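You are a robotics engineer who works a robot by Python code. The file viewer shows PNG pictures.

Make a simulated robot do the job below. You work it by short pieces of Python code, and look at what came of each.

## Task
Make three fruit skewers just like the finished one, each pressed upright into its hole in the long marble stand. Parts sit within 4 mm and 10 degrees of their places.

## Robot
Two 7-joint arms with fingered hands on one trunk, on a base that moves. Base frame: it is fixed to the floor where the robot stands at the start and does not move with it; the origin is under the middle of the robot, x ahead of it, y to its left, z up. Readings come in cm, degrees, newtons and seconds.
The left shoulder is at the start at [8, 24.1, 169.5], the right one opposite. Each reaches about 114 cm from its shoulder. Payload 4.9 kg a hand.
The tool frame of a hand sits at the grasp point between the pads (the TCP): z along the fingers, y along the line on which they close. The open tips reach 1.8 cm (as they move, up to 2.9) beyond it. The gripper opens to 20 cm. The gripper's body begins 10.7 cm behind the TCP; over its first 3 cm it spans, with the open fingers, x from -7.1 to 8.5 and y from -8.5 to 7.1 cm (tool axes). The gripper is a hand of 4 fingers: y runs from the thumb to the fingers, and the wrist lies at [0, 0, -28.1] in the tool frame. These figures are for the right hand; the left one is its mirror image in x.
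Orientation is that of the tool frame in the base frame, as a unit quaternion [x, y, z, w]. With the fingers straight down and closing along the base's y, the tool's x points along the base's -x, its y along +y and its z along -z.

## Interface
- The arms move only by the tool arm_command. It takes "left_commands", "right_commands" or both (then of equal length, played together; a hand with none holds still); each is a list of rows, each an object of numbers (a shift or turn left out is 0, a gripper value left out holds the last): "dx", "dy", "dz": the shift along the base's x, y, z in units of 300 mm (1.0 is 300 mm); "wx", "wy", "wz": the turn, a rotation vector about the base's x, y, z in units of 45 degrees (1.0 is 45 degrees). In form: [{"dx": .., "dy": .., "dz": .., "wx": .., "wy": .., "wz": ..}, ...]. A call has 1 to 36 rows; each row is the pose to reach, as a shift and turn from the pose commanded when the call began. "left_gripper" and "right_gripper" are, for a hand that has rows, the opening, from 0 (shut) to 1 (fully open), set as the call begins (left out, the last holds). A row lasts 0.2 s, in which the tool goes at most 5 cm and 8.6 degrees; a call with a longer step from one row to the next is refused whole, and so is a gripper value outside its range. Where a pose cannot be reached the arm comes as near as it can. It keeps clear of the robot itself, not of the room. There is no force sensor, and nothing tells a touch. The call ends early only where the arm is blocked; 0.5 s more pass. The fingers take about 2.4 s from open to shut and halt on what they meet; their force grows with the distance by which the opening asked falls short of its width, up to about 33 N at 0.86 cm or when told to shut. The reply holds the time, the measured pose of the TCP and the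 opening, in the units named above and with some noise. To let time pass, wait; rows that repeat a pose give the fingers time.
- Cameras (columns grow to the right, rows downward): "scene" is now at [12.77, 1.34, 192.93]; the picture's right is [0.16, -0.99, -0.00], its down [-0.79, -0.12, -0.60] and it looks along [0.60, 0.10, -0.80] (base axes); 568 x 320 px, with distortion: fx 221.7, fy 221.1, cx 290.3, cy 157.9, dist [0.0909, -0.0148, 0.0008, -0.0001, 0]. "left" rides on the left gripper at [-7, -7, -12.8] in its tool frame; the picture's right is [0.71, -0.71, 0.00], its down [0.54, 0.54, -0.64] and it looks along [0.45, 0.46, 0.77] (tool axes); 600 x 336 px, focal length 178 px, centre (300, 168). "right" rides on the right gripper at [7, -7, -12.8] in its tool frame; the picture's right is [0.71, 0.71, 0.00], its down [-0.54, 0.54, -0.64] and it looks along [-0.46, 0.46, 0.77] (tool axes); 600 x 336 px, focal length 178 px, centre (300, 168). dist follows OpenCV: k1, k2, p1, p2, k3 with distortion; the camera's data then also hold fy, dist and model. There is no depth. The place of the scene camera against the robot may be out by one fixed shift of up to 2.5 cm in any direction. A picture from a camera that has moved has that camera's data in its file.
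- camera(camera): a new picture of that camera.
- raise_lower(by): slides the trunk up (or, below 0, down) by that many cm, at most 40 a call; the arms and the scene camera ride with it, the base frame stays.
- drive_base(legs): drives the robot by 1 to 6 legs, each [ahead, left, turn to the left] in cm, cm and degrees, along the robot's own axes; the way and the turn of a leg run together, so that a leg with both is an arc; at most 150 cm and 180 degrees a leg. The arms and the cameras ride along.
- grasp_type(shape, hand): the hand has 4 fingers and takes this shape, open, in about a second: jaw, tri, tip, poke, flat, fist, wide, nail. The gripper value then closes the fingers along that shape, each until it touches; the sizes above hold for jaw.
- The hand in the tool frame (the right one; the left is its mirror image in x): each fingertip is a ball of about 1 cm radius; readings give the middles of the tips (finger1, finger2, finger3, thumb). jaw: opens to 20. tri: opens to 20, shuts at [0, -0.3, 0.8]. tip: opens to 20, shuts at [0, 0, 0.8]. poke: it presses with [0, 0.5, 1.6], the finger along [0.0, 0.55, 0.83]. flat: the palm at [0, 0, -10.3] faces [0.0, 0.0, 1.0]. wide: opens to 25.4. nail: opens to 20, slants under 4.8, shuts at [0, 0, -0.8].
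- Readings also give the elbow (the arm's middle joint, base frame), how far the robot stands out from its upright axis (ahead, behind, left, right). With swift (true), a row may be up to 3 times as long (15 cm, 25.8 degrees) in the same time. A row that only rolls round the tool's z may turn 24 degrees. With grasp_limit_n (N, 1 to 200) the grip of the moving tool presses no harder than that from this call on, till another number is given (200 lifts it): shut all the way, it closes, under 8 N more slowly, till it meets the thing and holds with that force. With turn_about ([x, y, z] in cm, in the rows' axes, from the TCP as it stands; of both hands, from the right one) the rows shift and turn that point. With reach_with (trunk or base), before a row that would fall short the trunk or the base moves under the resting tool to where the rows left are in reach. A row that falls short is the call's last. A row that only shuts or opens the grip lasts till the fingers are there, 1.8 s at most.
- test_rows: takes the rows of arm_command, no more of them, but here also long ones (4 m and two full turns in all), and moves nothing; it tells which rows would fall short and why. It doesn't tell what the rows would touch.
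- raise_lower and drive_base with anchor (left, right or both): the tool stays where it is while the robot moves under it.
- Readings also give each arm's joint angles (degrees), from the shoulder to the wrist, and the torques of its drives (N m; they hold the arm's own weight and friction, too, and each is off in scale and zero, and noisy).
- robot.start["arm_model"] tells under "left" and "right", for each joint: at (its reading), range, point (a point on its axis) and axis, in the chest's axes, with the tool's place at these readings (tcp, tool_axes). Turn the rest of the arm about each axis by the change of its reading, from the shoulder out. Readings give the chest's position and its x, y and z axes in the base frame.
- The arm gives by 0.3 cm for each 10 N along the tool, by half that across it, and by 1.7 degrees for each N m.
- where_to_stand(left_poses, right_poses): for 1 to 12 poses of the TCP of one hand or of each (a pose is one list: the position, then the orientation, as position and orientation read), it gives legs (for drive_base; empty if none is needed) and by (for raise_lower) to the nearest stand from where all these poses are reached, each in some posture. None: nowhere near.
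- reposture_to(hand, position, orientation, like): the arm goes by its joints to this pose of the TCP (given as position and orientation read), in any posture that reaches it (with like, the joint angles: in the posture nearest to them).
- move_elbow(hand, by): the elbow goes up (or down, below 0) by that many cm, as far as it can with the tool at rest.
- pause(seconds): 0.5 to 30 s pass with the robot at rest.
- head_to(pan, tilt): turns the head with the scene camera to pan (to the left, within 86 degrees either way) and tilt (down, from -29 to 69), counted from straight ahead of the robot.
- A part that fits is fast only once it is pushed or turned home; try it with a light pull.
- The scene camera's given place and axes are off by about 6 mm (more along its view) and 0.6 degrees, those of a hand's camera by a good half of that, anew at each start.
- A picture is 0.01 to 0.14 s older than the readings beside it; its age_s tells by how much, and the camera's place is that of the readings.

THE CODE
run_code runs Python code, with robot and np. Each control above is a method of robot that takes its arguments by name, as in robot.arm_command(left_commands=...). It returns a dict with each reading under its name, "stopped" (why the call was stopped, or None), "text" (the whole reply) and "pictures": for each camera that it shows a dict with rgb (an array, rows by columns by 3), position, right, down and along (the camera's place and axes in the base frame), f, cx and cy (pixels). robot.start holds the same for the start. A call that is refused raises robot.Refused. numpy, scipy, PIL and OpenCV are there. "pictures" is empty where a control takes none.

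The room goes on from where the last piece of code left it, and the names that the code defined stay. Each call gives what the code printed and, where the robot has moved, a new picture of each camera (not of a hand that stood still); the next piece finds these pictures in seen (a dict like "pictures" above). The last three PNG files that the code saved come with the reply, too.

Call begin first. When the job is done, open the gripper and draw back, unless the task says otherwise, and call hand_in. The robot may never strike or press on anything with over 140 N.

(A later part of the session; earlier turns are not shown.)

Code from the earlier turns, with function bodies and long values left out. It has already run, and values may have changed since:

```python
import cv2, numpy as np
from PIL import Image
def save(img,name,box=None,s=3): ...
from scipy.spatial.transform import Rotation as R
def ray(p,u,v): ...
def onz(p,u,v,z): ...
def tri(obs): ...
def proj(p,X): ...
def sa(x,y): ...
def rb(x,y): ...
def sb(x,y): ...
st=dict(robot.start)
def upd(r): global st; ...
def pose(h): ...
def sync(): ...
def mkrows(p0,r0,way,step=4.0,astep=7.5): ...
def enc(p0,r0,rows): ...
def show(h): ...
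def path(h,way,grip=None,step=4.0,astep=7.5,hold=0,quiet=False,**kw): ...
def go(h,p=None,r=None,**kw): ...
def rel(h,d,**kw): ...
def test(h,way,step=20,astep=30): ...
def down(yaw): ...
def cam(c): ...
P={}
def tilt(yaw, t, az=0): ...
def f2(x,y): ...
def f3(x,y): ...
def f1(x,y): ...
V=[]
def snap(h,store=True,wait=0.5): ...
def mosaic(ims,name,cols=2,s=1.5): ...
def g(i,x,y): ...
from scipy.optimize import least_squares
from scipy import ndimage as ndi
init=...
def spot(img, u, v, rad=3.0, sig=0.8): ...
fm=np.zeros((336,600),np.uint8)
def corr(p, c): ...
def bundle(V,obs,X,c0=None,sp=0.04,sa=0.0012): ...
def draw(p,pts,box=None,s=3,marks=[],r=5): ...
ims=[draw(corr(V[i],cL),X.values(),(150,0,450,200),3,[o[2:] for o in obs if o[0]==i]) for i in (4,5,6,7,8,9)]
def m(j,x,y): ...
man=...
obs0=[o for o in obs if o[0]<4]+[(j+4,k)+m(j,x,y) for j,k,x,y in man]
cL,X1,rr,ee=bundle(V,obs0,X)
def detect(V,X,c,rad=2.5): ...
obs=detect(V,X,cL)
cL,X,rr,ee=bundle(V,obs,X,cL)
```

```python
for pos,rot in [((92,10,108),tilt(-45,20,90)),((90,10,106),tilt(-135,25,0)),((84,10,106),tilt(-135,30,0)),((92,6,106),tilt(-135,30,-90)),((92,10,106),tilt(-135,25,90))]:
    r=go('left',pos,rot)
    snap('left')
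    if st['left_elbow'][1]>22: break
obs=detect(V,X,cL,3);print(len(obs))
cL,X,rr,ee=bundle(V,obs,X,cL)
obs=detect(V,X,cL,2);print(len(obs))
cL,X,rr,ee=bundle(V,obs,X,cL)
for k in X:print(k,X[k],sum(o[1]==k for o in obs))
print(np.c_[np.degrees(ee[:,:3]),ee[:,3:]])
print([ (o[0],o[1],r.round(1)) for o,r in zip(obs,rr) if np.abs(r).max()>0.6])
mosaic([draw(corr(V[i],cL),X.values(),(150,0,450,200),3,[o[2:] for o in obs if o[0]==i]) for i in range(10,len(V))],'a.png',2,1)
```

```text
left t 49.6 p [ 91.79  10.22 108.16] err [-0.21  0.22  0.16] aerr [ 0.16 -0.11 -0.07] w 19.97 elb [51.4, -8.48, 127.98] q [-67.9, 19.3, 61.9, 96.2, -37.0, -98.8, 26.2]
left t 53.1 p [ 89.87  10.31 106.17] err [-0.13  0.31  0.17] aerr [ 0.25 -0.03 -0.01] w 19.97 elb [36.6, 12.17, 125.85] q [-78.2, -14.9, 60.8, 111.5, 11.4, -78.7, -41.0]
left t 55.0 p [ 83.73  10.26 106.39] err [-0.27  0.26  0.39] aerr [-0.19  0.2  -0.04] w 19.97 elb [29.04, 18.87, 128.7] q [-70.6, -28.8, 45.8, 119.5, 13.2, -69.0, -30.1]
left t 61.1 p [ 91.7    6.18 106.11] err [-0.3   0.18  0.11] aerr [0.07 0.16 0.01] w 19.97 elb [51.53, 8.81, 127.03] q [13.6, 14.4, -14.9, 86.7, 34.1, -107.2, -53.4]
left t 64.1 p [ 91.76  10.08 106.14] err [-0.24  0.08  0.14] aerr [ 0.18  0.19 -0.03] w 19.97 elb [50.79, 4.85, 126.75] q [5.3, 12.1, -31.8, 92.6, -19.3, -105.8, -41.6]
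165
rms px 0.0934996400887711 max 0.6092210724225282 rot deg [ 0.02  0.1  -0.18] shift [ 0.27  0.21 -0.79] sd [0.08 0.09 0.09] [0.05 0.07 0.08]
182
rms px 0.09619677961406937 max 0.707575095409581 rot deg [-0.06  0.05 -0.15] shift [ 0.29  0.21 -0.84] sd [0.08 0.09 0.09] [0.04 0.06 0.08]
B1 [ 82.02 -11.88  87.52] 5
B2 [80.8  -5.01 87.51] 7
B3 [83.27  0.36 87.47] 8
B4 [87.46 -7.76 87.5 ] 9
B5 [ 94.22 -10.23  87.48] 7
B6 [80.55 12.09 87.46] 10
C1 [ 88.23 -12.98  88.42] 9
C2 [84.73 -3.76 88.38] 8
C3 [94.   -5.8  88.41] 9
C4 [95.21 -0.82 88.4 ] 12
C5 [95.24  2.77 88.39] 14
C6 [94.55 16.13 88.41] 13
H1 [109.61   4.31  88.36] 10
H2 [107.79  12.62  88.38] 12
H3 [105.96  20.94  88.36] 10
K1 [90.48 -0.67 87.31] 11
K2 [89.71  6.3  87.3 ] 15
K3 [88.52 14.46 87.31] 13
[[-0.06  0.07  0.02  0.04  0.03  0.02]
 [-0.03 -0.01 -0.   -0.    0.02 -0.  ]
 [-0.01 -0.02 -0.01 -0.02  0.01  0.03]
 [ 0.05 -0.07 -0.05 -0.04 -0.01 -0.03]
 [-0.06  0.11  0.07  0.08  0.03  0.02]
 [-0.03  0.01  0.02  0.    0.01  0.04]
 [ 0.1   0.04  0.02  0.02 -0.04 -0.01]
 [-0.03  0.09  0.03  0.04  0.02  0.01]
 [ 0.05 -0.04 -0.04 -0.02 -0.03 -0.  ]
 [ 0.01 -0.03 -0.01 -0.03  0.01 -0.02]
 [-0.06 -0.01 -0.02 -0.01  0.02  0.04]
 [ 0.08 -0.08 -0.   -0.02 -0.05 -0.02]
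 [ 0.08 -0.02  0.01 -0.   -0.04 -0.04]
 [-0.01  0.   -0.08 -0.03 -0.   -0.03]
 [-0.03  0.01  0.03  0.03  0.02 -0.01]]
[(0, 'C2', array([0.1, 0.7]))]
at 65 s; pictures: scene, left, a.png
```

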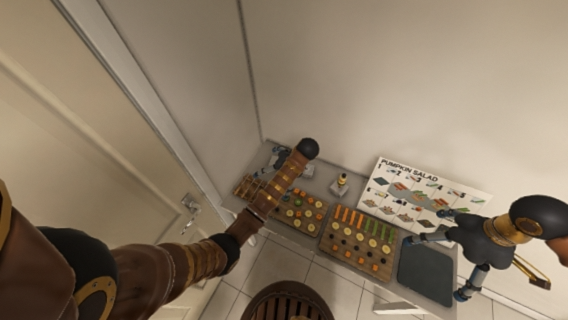

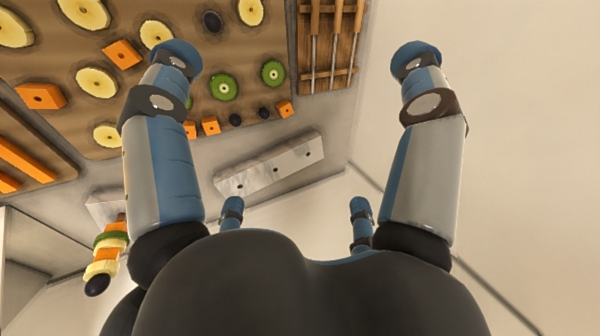

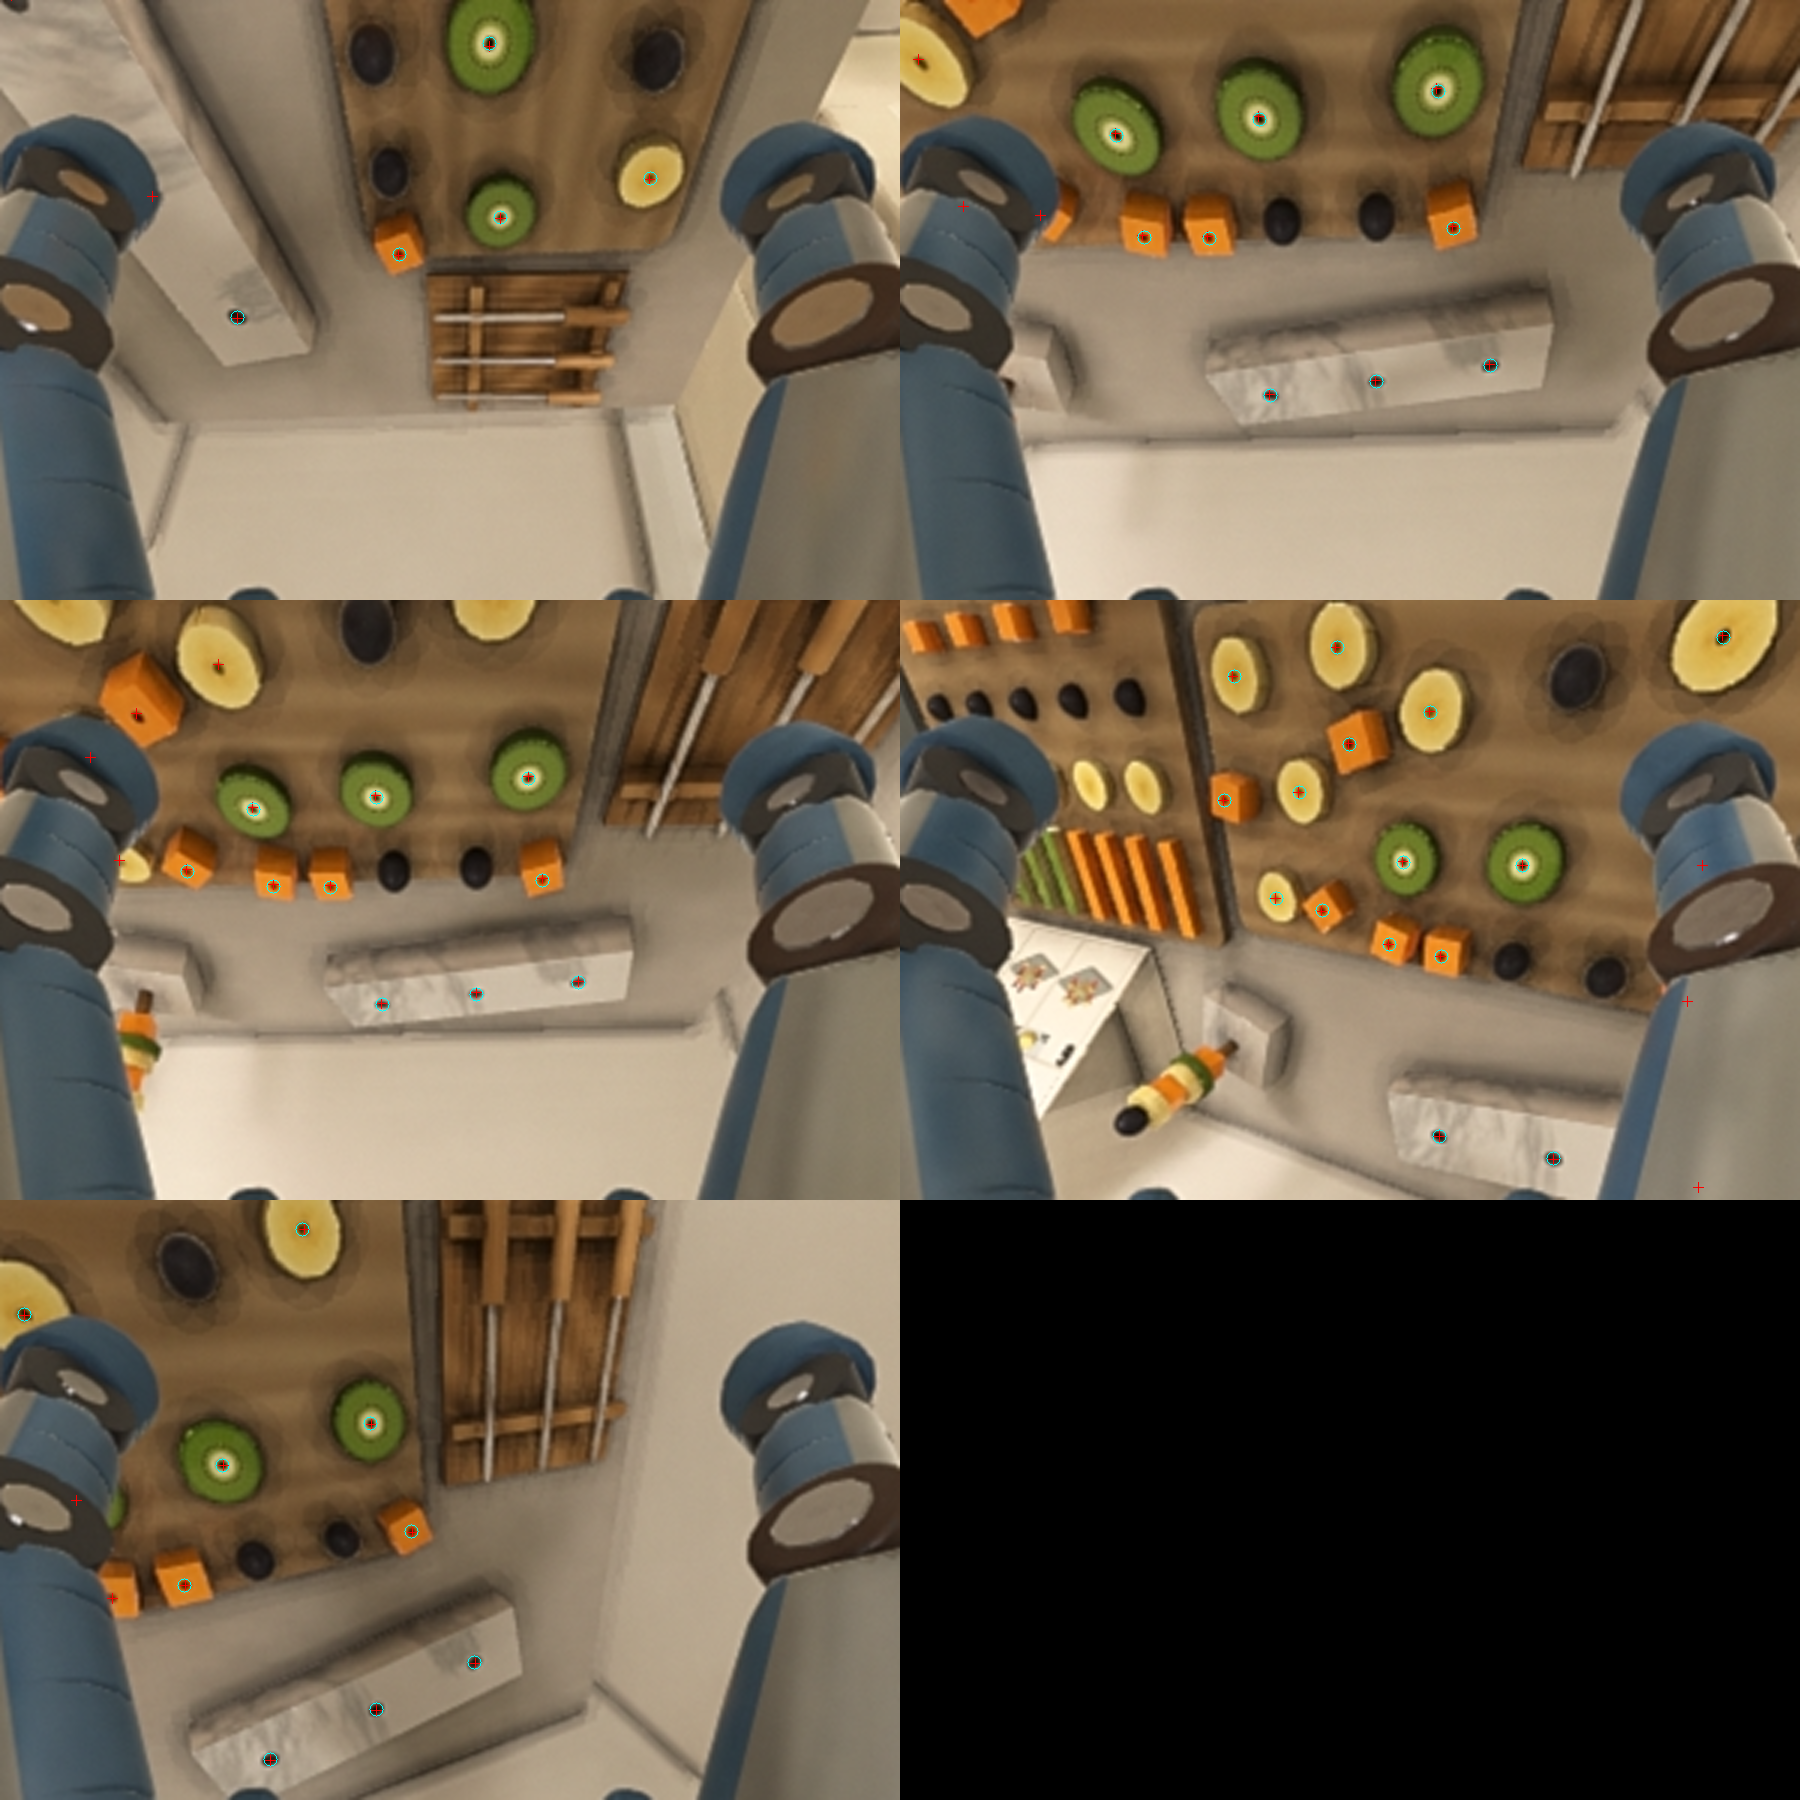

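```python
C=[corr(v,cL) for v in V]
p=C[-1]
tips=p['tp']+p['tr'].apply(p['tips'])
im=draw(p,tips,(120,20,480,260),4)
for t in tips:
    u,v=proj(p,t);d=(t-p['position'])@p['along'];cv2.circle(im,(int((u-120+.5)*4),int((v-20+.5)*4)),int(4*177.6/d*1.0),(0,255,0),1)
Image.fromarray(im).save('a.png')
def ortho(p,x0,x1,y0,y1,z,s=40):
    # top view: x up, y left
    xs=x1-(np.arange(int((x1-x0)*s))+.5)/s;ys=y1-(np.arange(int((y1-y0)*s))+.5)/s
    XX,YY=np.meshgrid(xs,ys,indexing='ij')
    uv=proj(p,np.c_[XX.ravel(),YY.ravel(),np.full(XX.size,z)]).astype(np.float32)
    return cv2.remap(p['rgb'],uv[:,0].reshape(XX.shape),uv[:,1].reshape(XX.shape),cv2.INTER_CUBIC)
def mm(j,x,y): return (C[10+j],)+m(j,x,y)
def gg(i,x,y): return (C[i],)+g(i,x,y)[1:]
def m4(j,x,y): return (C[4+j],)+m(j,x,y)
print('joint1',tri([mm(0,566,316),mm(4,492,1303),mm(2,711,675),m4(3,1461,1012)]))
print('joint2',tri([mm(0,556,361),mm(4,560,1301),mm(2,808,673),m4(3,1455,1059)]))
print('joint3',tri([mm(0,549,398),mm(4,621,1297),m4(3,1448,1100)]))
print('tip1',tri([mm(0,435,317),mm(4,488,1481),mm(2,651,836),m4(3,1338,1013),mm(1,1575,178)]))
print('tip2',tri([mm(0,435,361),mm(4,544,1469),m4(3,1336,1059)]))
print('tip3',tri([mm(0,435,398),mm(4,595,1459),m4(3,1334,1100)]))
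print('end1',tri([mm(0,628,316),m4(3,1520,1012),gg(2,465,547)]))
print('end2',tri([mm(0,613,361),m4(3,1511,1059),gg(2,505,546)]))
print('end3',tri([mm(0,600,398),m4(3,1502,1101),gg(2,547,545)]))
print('G1',tri([mm(1,1282,221),mm(2,394,872),mm(3,1512,961),mm(4,255,1560),mm(0,373,55)]))
print('G2',tri([mm(1,1376,217),mm(2,477,868),mm(3,1605,976),mm(4,342,1540),mm(0,390,172)]))
print('G3',tri([mm(2,367,628),mm(3,1577,678),mm(4,188,1267),mm(0,659,61)]))
print('tabBL',tri([mm(1,1612,430),mm(2,690,1026),mm(4,585,1712)]))
print('wall corner',tri([mm(1,1643,392),mm(2,722,992),mm(4,596,1684)]))
print('model top',tri([mm(3,1130,1121),(C[14],96,286),(corr(P['l4'],cL),232.3,186)]))
print('model base',tri([mm(3,1232,1046),mm(2,146,994),(corr(P['l4'],cL),245.7,131.5)]))
```

```text
joint1 (array([83.39, 21.57, 87.59]), [0.2, 0.06, 0.13, 0.12])
joint2 (array([83.32, 25.75, 87.65]), [0.14, 0.05, 0.05, 0.06])
joint3 (array([83.21, 30.1 , 87.45]), [0.18, 0.07, 0.15])
tip1 (array([92.55, 22.19, 87.07]), [0.21, 0.13, 0.17, 0.15, 0.24])
tip2 (array([92.6 , 26.65, 86.59]), [0.04, 0.05, 0.09])
tip3 (array([92.72, 31.4 , 86.1 ]), [0.17, 0.11, 0.21])
end1 (array([78.83, 22.  , 86.89]), [0.16, 0.11, 0.06])
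end2 (array([78.78, 26.06, 87.19]), [0.1, 0.08, 0.01])
end3 (array([78.72, 30.3 , 87.24]), [0.07, 0.08, 0.01])
G1 (array([95.06,  6.78, 87.34]), [0.08, 0.12, 0.1, 0.08, 0.12])
G2 (array([94.76, 12.01, 87.32]), [0.11, 0.12, 0.08, 0.05, 0.14])
G3 (array([81.86,  6.95, 87.36]), [0.11, 0.15, 0.05, 0.16])
tabBL (array([119.12,  36.44,  85.42]), [0.29, 0.19, 0.1])
wall corner (array([120.16,  41.36,  80.49]), [0.21, 0.29, 0.33])
model top (array([107.86, -15.78, 100.25]), [0.02, 0.13, 0.14])
model base (array([107.79, -15.62,  88.64]), [0.03, 0.09, 0.12])
at 65 s; pictures: a.png
```

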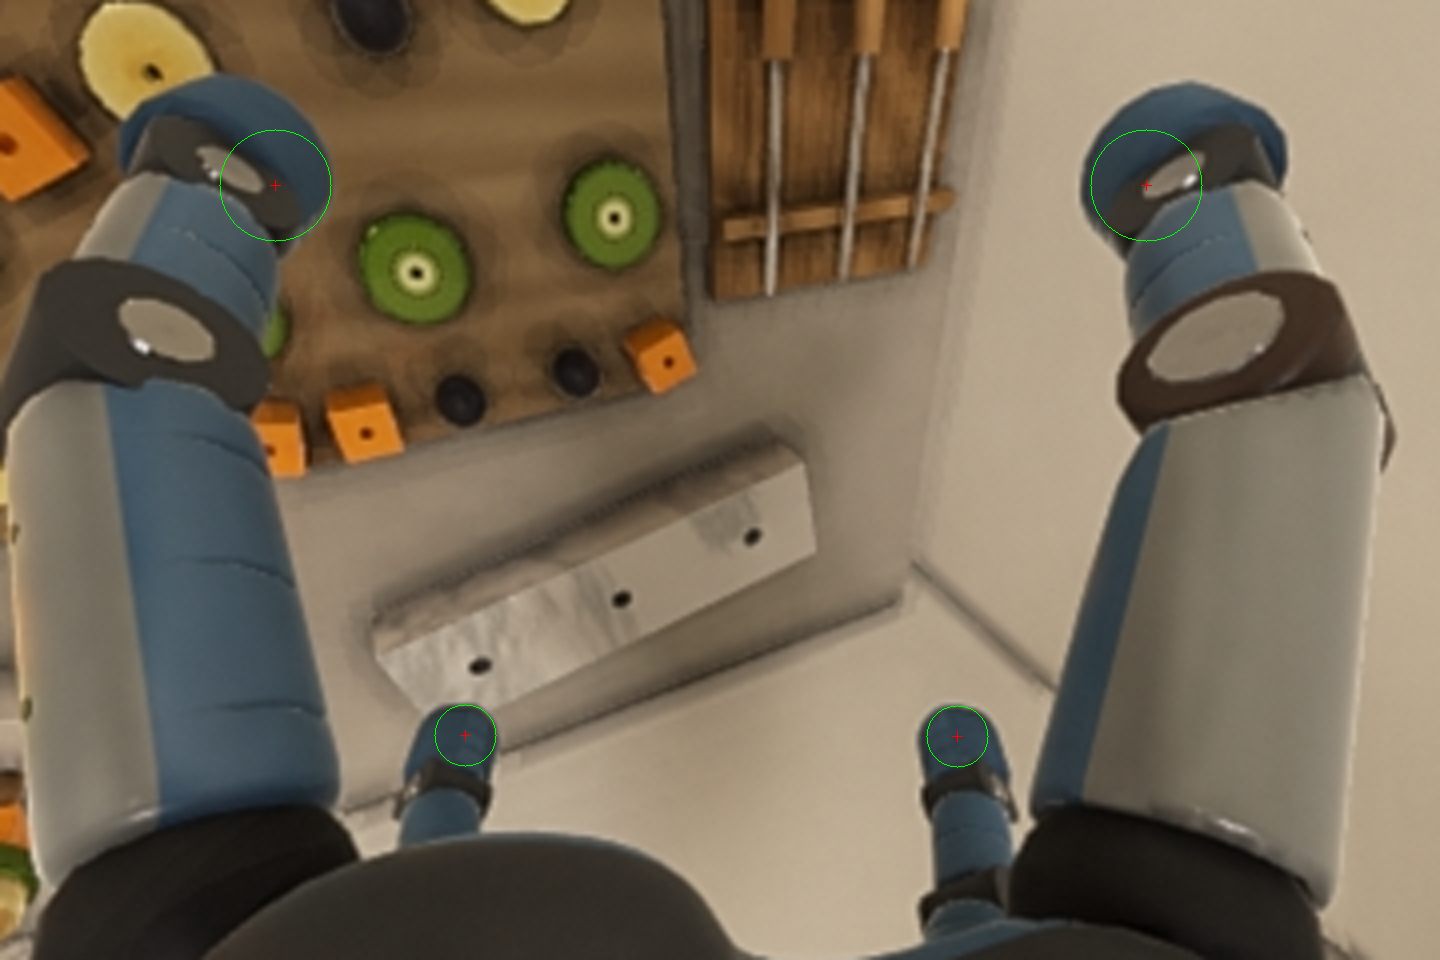

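```python
G={'G1':np.array([95.06,6.78,87.34]),'G2':np.array([94.76,12.01,87.32]),'G3':np.array([81.86,6.95,87.36])}
r=go('left',[90,5,110],down(-135))
def grip(h,w,n=1,**kw):
    r=upd(robot.arm_command(**{h+'_commands':[dict(dx=0.)]*n,h+'_gripper':float(np.clip(w/20,0,1))},**kw))
    return r
ims=[]
for sh in ['jaw','tip','tri','nail']:
    if sh!='jaw': upd(robot.grasp_type(shape=sh,hand='left'))
    for w in [6,3,1]:
        grip('left',w,4);upd(robot.pause(seconds=1))
        print(sh,w,st['left_width'],st['left_fingertips'])
        if w==3: ims.append(cam('left')['rgb']); ims.append(cv2.resize(cam('scene')['rgb'][110:222,190:390],(600,336),interpolation=cv2.INTER_CUBIC))
mosaic(ims,'a.png',2,1.3)
```

```text
left t 65.8 p [ 89.94   5.14 110.05] err [-0.06  0.14  0.05] aerr [ 0.27  0.24 -0.18] w 19.97 elb [49.86, 5.46, 126.13] q [7.2, 11.0, -24.4, 102.6, 4.7, -112.7, -44.0]
jaw 6 6.04 [[-3.99, 0.01, 0.9], [0.0, 4.11, 0.87], [3.96, -0.03, 0.83], [-0.04, -4.03, 0.74]]
jaw 3 2.89 [[-2.55, 0.02, 0.83], [-0.07, 2.52, 0.84], [2.37, -0.05, 0.83], [0.02, -2.53, 0.82]]
jaw 1 1.06 [[-1.45, -0.07, 0.79], [-0.01, 1.46, 0.75], [1.35, -0.01, 0.79], [-0.04, -1.49, 0.85]]
tip 6 5.96 [[-14.52, 0.07, -1.27], [0.02, 3.93, 0.77], [14.5, -0.05, -1.29], [0.01, -3.97, 0.82]]
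tip 3 3.03 [[-14.59, 0.04, -1.3], [-0.08, 2.53, 0.82], [14.56, -0.03, -1.34], [0.01, -2.51, 0.77]]
tip 1 0.9 [[-14.53, -0.01, -1.29], [0.01, 1.47, 0.79], [14.54, 0.02, -1.24], [0.11, -1.52, 0.73]]
tri 6 5.97 [[-3.91, 0.09, 0.81], [0.02, 3.92, 0.78], [3.94, 0.03, 0.74], [-0.04, -3.94, 0.77]]
tri 3 3.02 [[-2.5, -0.04, 0.83], [0.0, 2.39, 0.77], [2.4, -0.03, 0.83], [0.08, -2.47, 0.82]]
tri 1 1.04 [[-1.51, -0.02, 0.81], [0.06, 1.55, 0.73], [1.63, -0.04, 0.76], [0.05, -1.48, 0.75]]
nail 6 5.95 [[-14.28, -0.04, -1.16], [-0.01, 3.93, -0.02], [14.62, 0.0, -1.34], [-0.03, -4.0, 0.01]]
nail 3 2.92 [[-14.38, 0.02, -1.15], [0.01, 2.5, -0.81], [14.46, -0.01, -1.22], [-0.01, -2.52, -0.84]]
nail 1 0.94 [[-14.56, 0.04, -1.27], [0.01, 1.38, -0.82], [14.58, -0.01, -1.3], [0.01, -1.36, -0.79]]
at 108 s; pictures: scene, left, a.png
```

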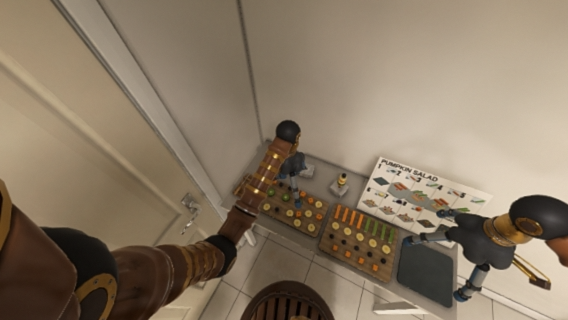

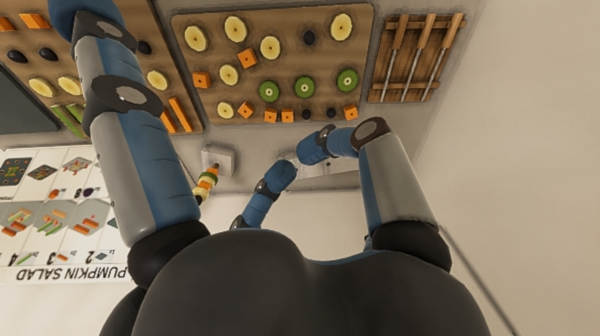

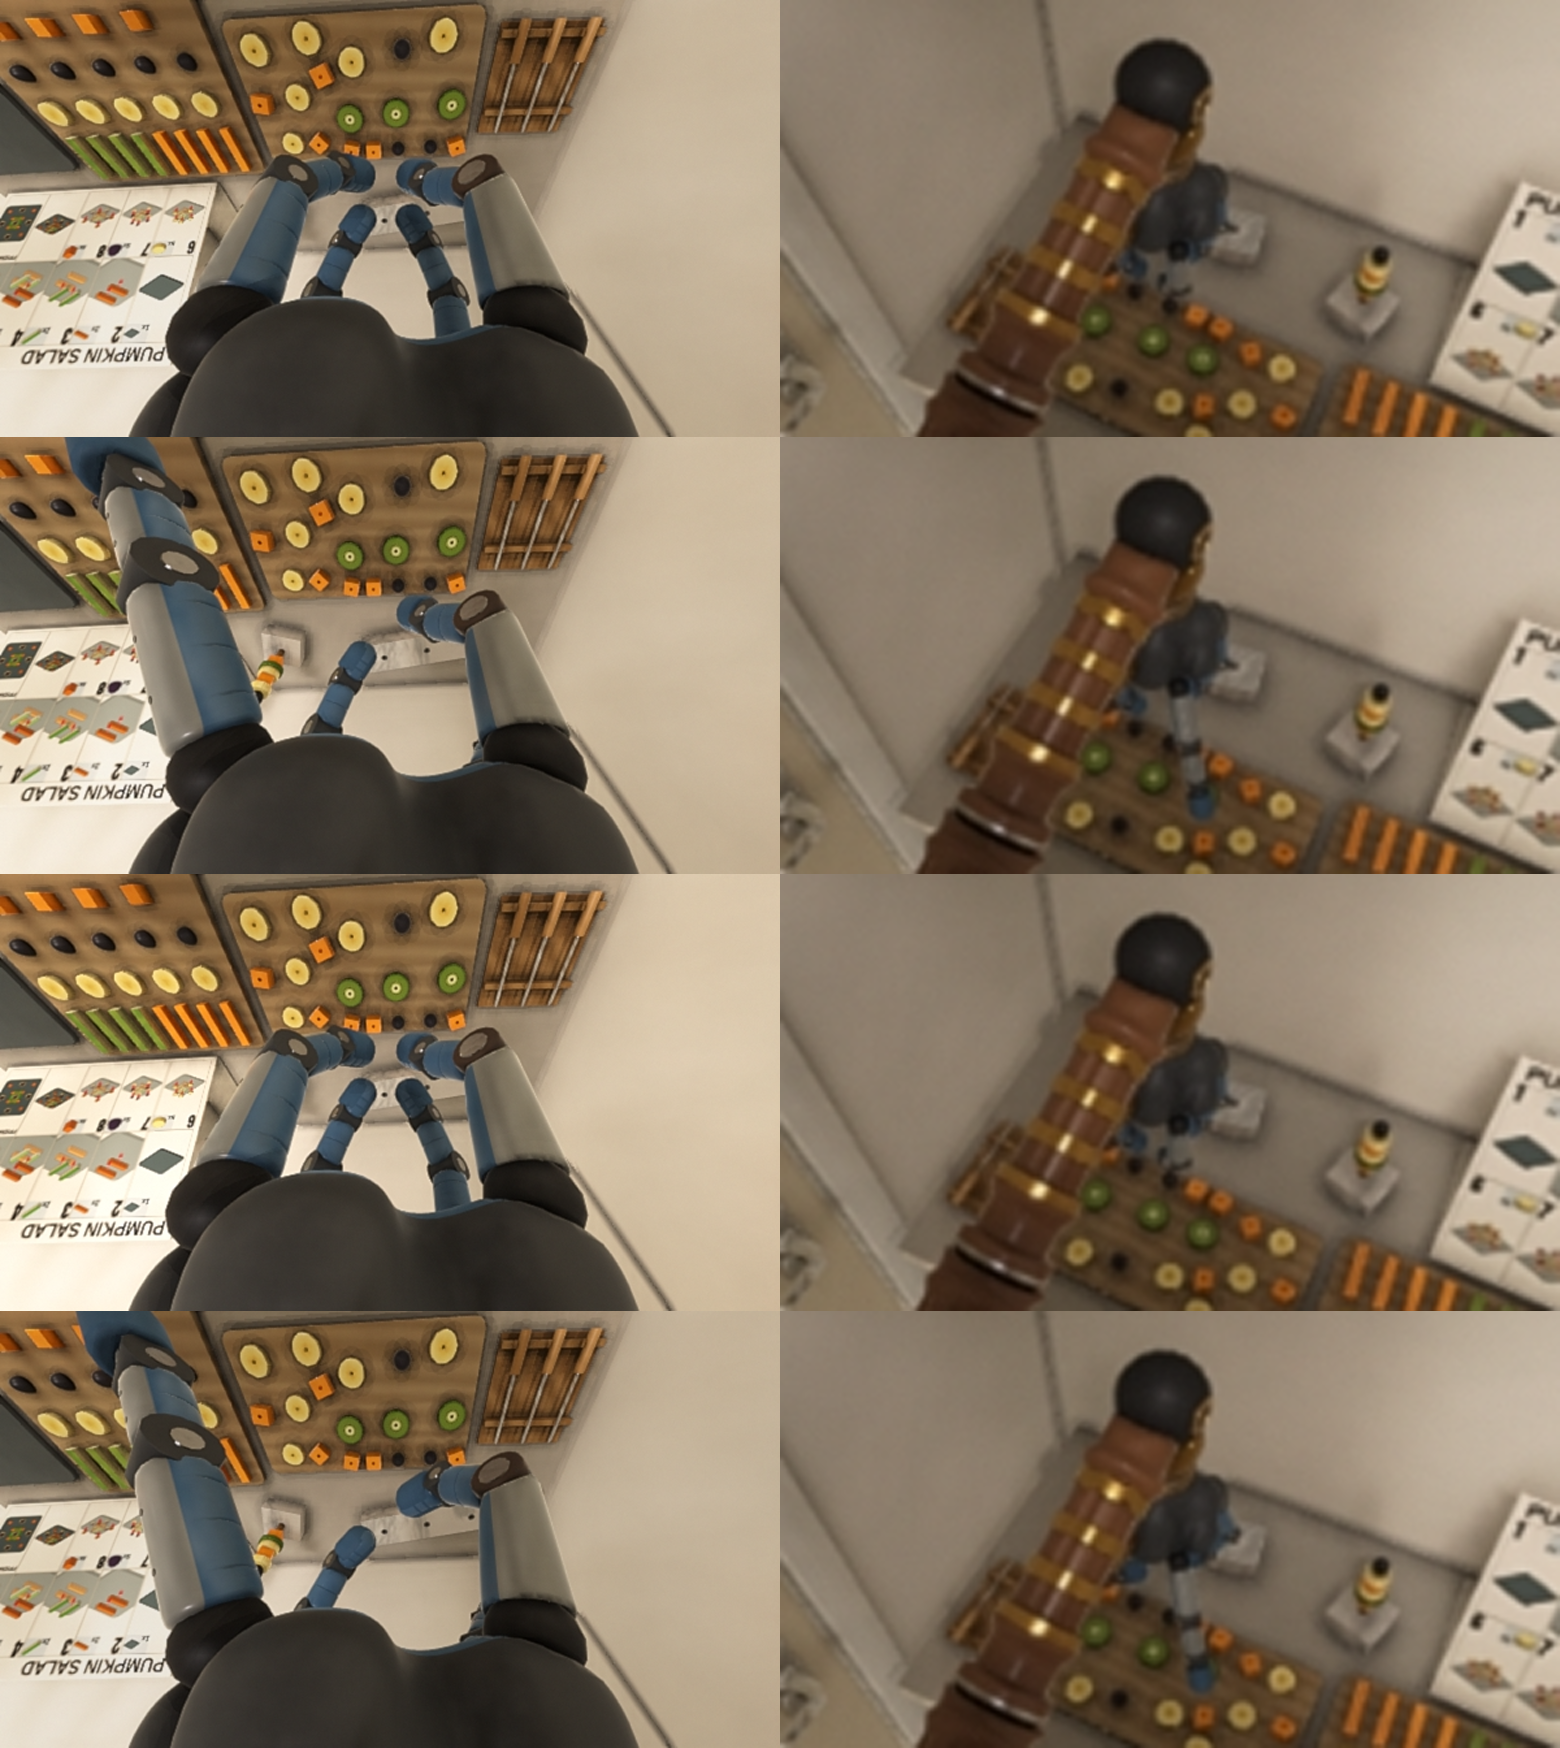

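```python
upd(robot.grasp_type(shape='jaw',hand='left'));grip('left',3,4)
def tri2(obs):
    A=np.zeros((2,2));b=np.zeros(2);rs=[]
    for p,u,v in obs:
        o,d=ray(p,u,v);d=d[:2]/np.linalg.norm(d[:2]);M=np.eye(2)-np.outer(d,d);A+=M;b+=M@o[:2];rs.append((o[:2],M))
    x=np.linalg.solve(A,b);return x,[round(float(np.linalg.norm(M@(x-o))),2) for o,M in rs]
print('corner',tri2([mm(4,720,1790),gg(0,830,500),gg(3,1660,1000),mm(0,150,545),(C[6],479/1.5,(880-504)/1.5)]))
print('frame inner',tri2([mm(0,645,560),m4(3,1530,1185),(C[6],800/1.5,(700-504)/1.5)]))
mosaic([V[i]['rgb'] for i in (6,7,8,10)],'a.png',2,1.5)
Image.fromarray(np.hstack([ortho(C[i],75,97,17,40,85.4,30) for i in (2,14,10)])).save('b.png')
```

```text
corner (array([120.09,  42.03]), [0.04, 0.38, 0.22, 0.03, 0.17])
frame inner (array([ 95.61, -12.6 ]), [0.68, 2.33, 1.65])
at 113 s; pictures: scene, left, a.png
```

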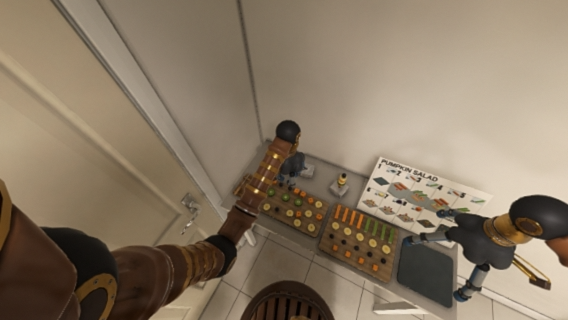

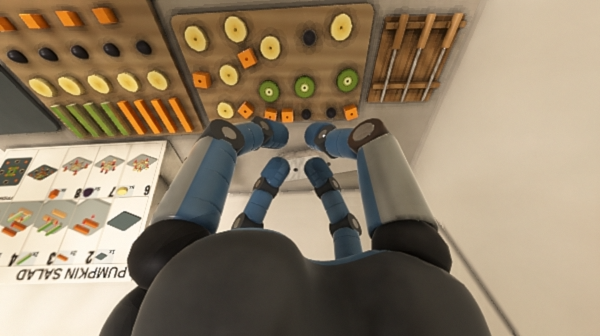

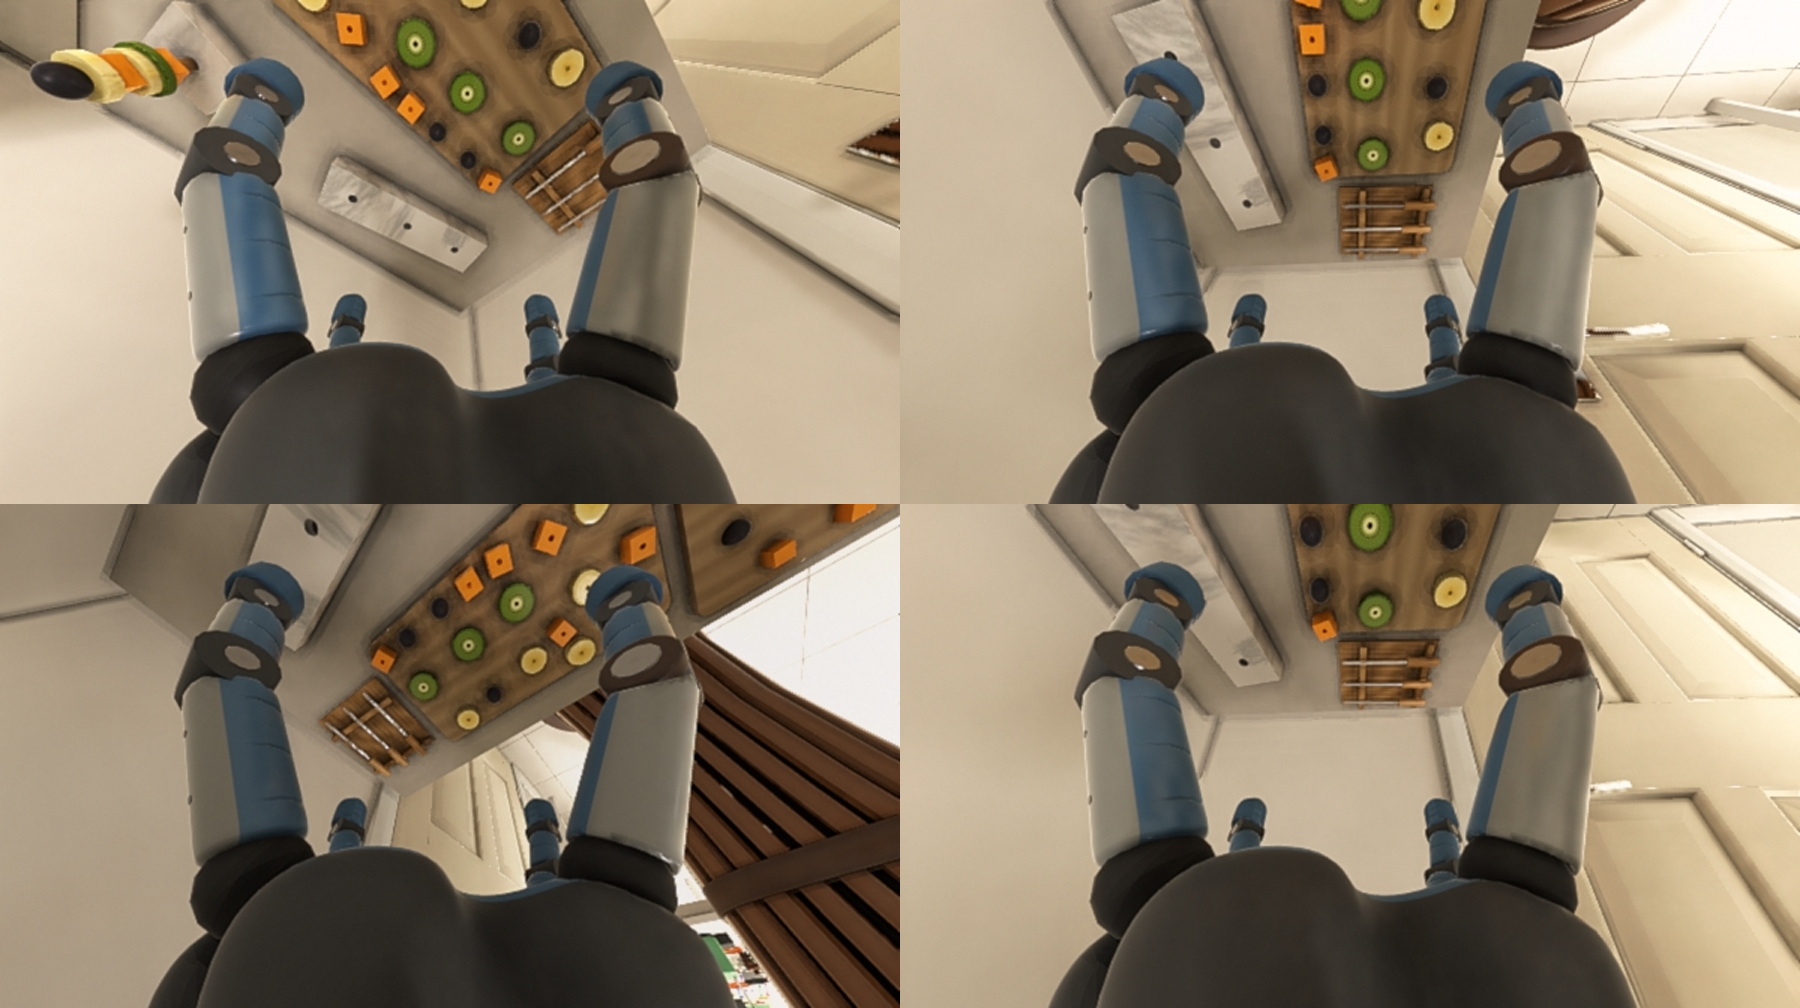

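```python
r=go('left',[92,12,104],down(-135))
r=upd(robot.raise_lower(by=-8,anchor='left'));sync();show('left');show('right');print(st['chest position'])
r=go('left',[98,25,97],down(-135));snap('left')
r=go('left',[92,25,94],down(-135));snap('left')
r=go('left',[86,25,94],down(-135));snap('left')
mosaic([v['rgb'][0:170,150:450] for v in V[-3:]],'a.png',2,3)
```

```text
left t 114.3 p [ 91.79  12.06 103.85] err [-0.21  0.06 -0.15] aerr [ 0.19  0.45 -0.08] w 3.0 elb [50.77, 7.19, 126.6] q [11.4, 12.8, -21.9, 91.5, 4.7, -103.6, -51.5]
left t 116.1 p [ 91.74  12.06 103.85] err [0. 0. 0.] aerr [0. 0. 0.] w 3.0 elb [52.16, 8.2, 119.78] q [12.5, 15.1, -23.2, 99.7, 6.2, -113.7, -50.1]
right t 116.1 p [ 85.06 -51.63 114.27] err [0. 0. 0.] aerr [0. 0. 0.] w 20.01 elb [59.23, -84.46, 143.08] q [103.3, 67.8, -114.0, 138.8, 57.8, -92.1, -50.3]
[38.34, -23.61, 161.61]
left t 117.5 p [97.7  24.98 97.21] err [-0.3  -0.02  0.21] aerr [-0.42 -0.18  0.28] w 3.0 elb [57.61, 13.58, 122.69] q [17.2, 25.0, -19.6, 75.7, 8.8, -99.2, -60.1]
left t 118.9 p [91.72 25.09 94.34] err [-0.28  0.09  0.34] aerr [-0.4  -0.54  0.18] w 3.0 elb [52.23, 11.38, 120.15] q [21.2, 17.1, -19.4, 83.0, 6.2, -98.7, -63.8]
left t 120.3 p [85.87 25.18 94.2 ] err [-0.13  0.18  0.2 ] aerr [-0.23 -0.34  0.18] w 3.0 elb [47.41, 8.9, 118.21] q [24.8, 9.9, -18.4, 92.1, 3.7, -101.2, -68.1]
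at 121 s; pictures: scene, right, left, a.png
```

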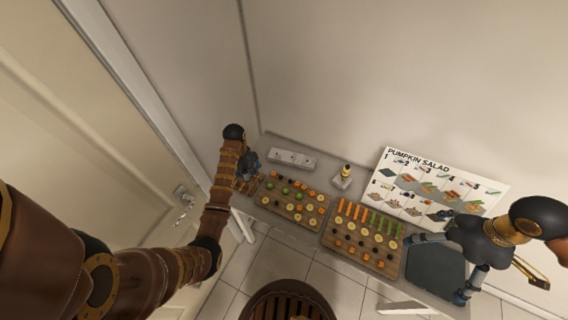

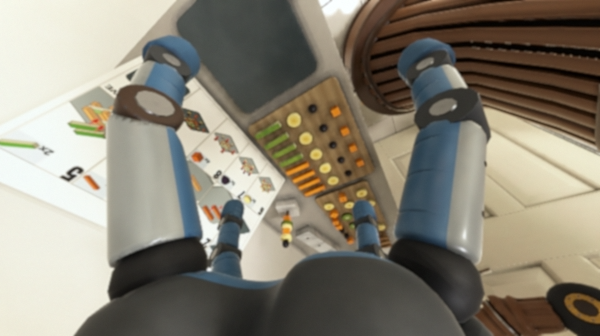

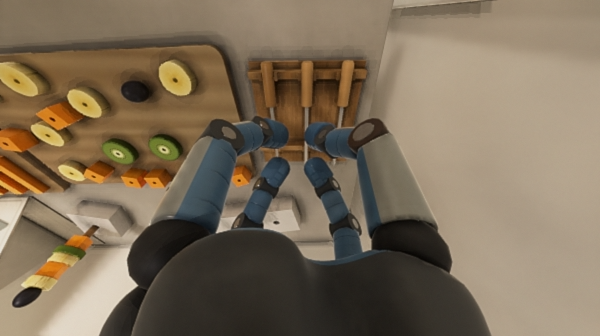

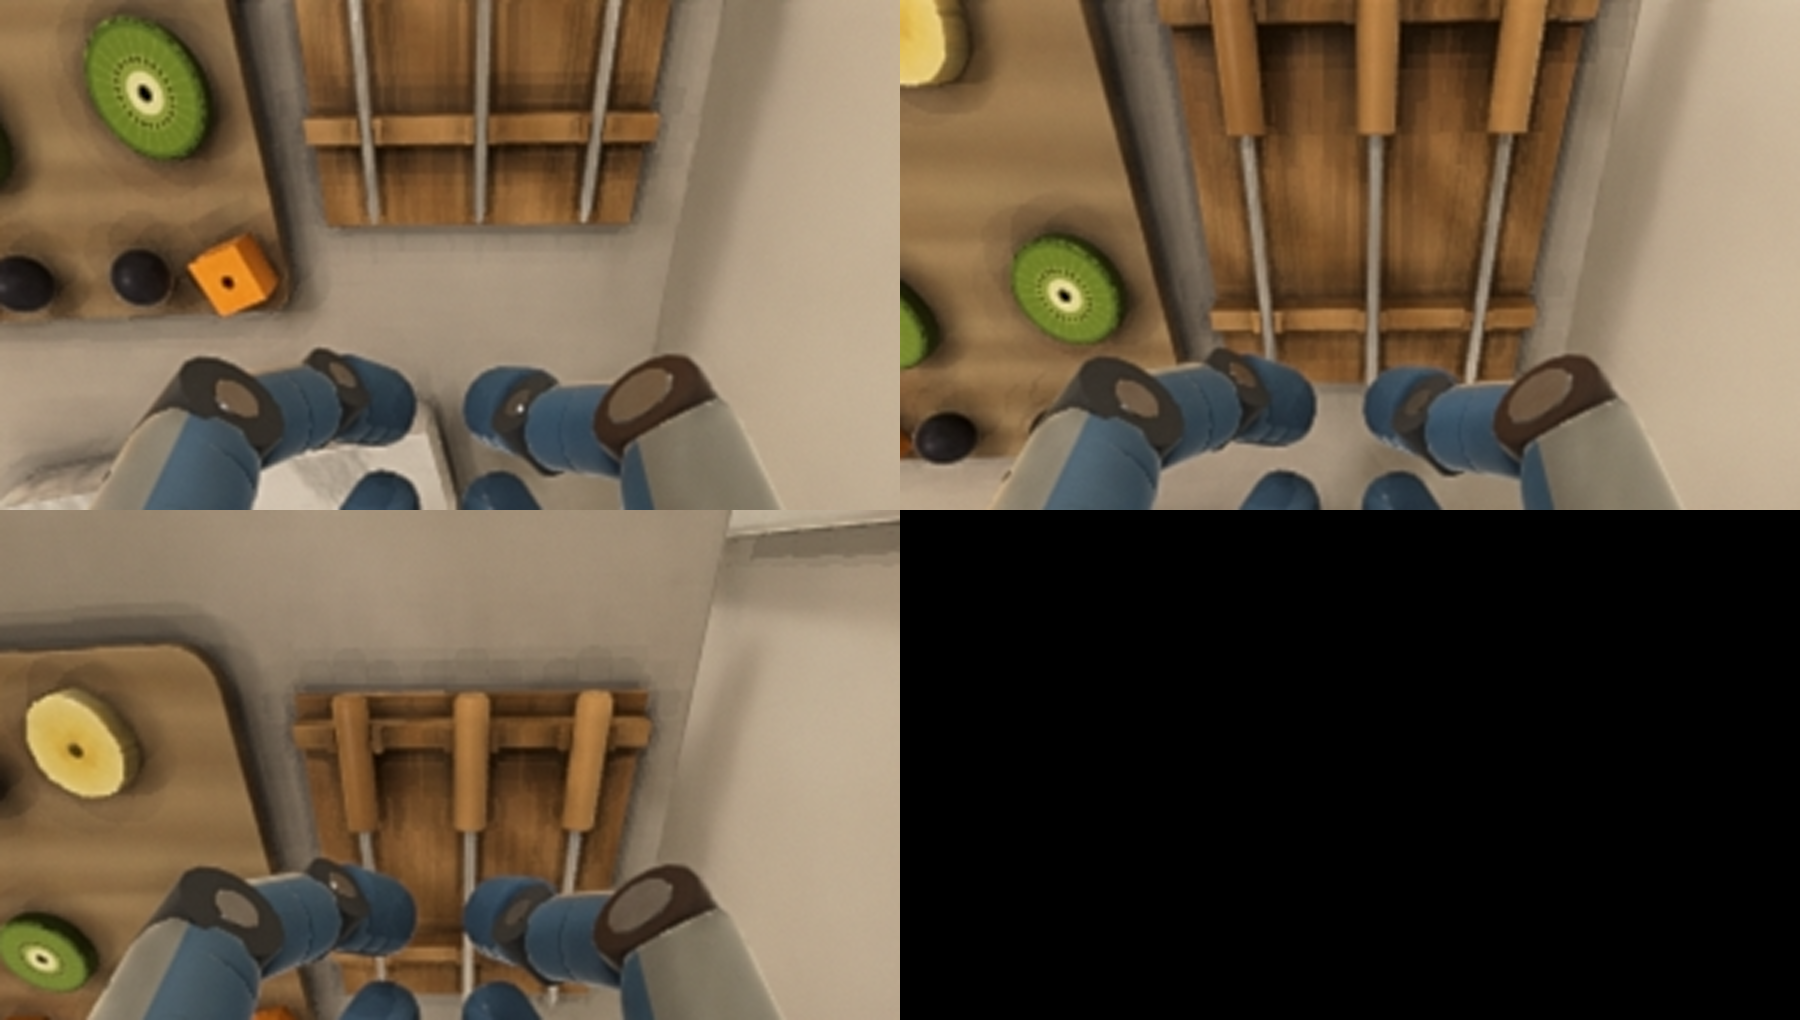

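```python
def gridim(p,x0,x1,y0,y1,z,s=40):
    im=ortho(p,x0,x1,y0,y1,z,s).copy()
    for x in range(int(np.ceil(x0)),int(x1)+1):
        r_=int((x1-x)*s);cv2.line(im,(0,r_),(8,r_),(255,255,0),1);cv2.putText(im,str(x),(9,r_+4),0,0.35,(255,255,0),1)
    for y in range(int(np.ceil(y0)),int(y1)+1):
        c_=int((y1-y)*s);cv2.line(im,(c_,0),(c_,8),(255,255,0),1);cv2.putText(im,str(y),(c_-7,19),0,0.35,(255,255,0),1)
    return im
C=[corr(v,cL) for v in V]
Image.fromarray(np.hstack([gridim(C[i],77,94,19,33,87.3,40) for i in (15,16,17)])).save('a.png')
r=go('left',[100,20,98],down(-135),quiet=True)
r=go('left',[110,13,95],down(-135));snap('left')
r=go('left',[110,8,95],down(-180));snap('left')
C=[corr(v,cL) for v in V]
Image.fromarray(np.hstack([gridim(C[i],104,113,1,24,88.37,36).transpose(1,0,2) for i in (18,19)])).save('b.png')
```

```text
left t 123.5 p [110.12  12.87  95.05] err [ 0.12 -0.13  0.05] aerr [-0.36 -0.03  0.28] w 3.0 elb [68.47, 10.47, 129.69] q [0.3, 39.8, -20.3, 48.7, 13.2, -86.5, -47.4]
left t 125.5 p [110.03   7.74  94.92] err [ 0.03 -0.26 -0.08] aerr [-0.    0.23 -0.23] w 3.0 elb [68.88, 9.6, 129.58] q [0.3, 39.7, -28.7, 50.5, 18.0, -86.8, -86.2]
at 126 s; pictures: scene, left, a.png, b.png
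```

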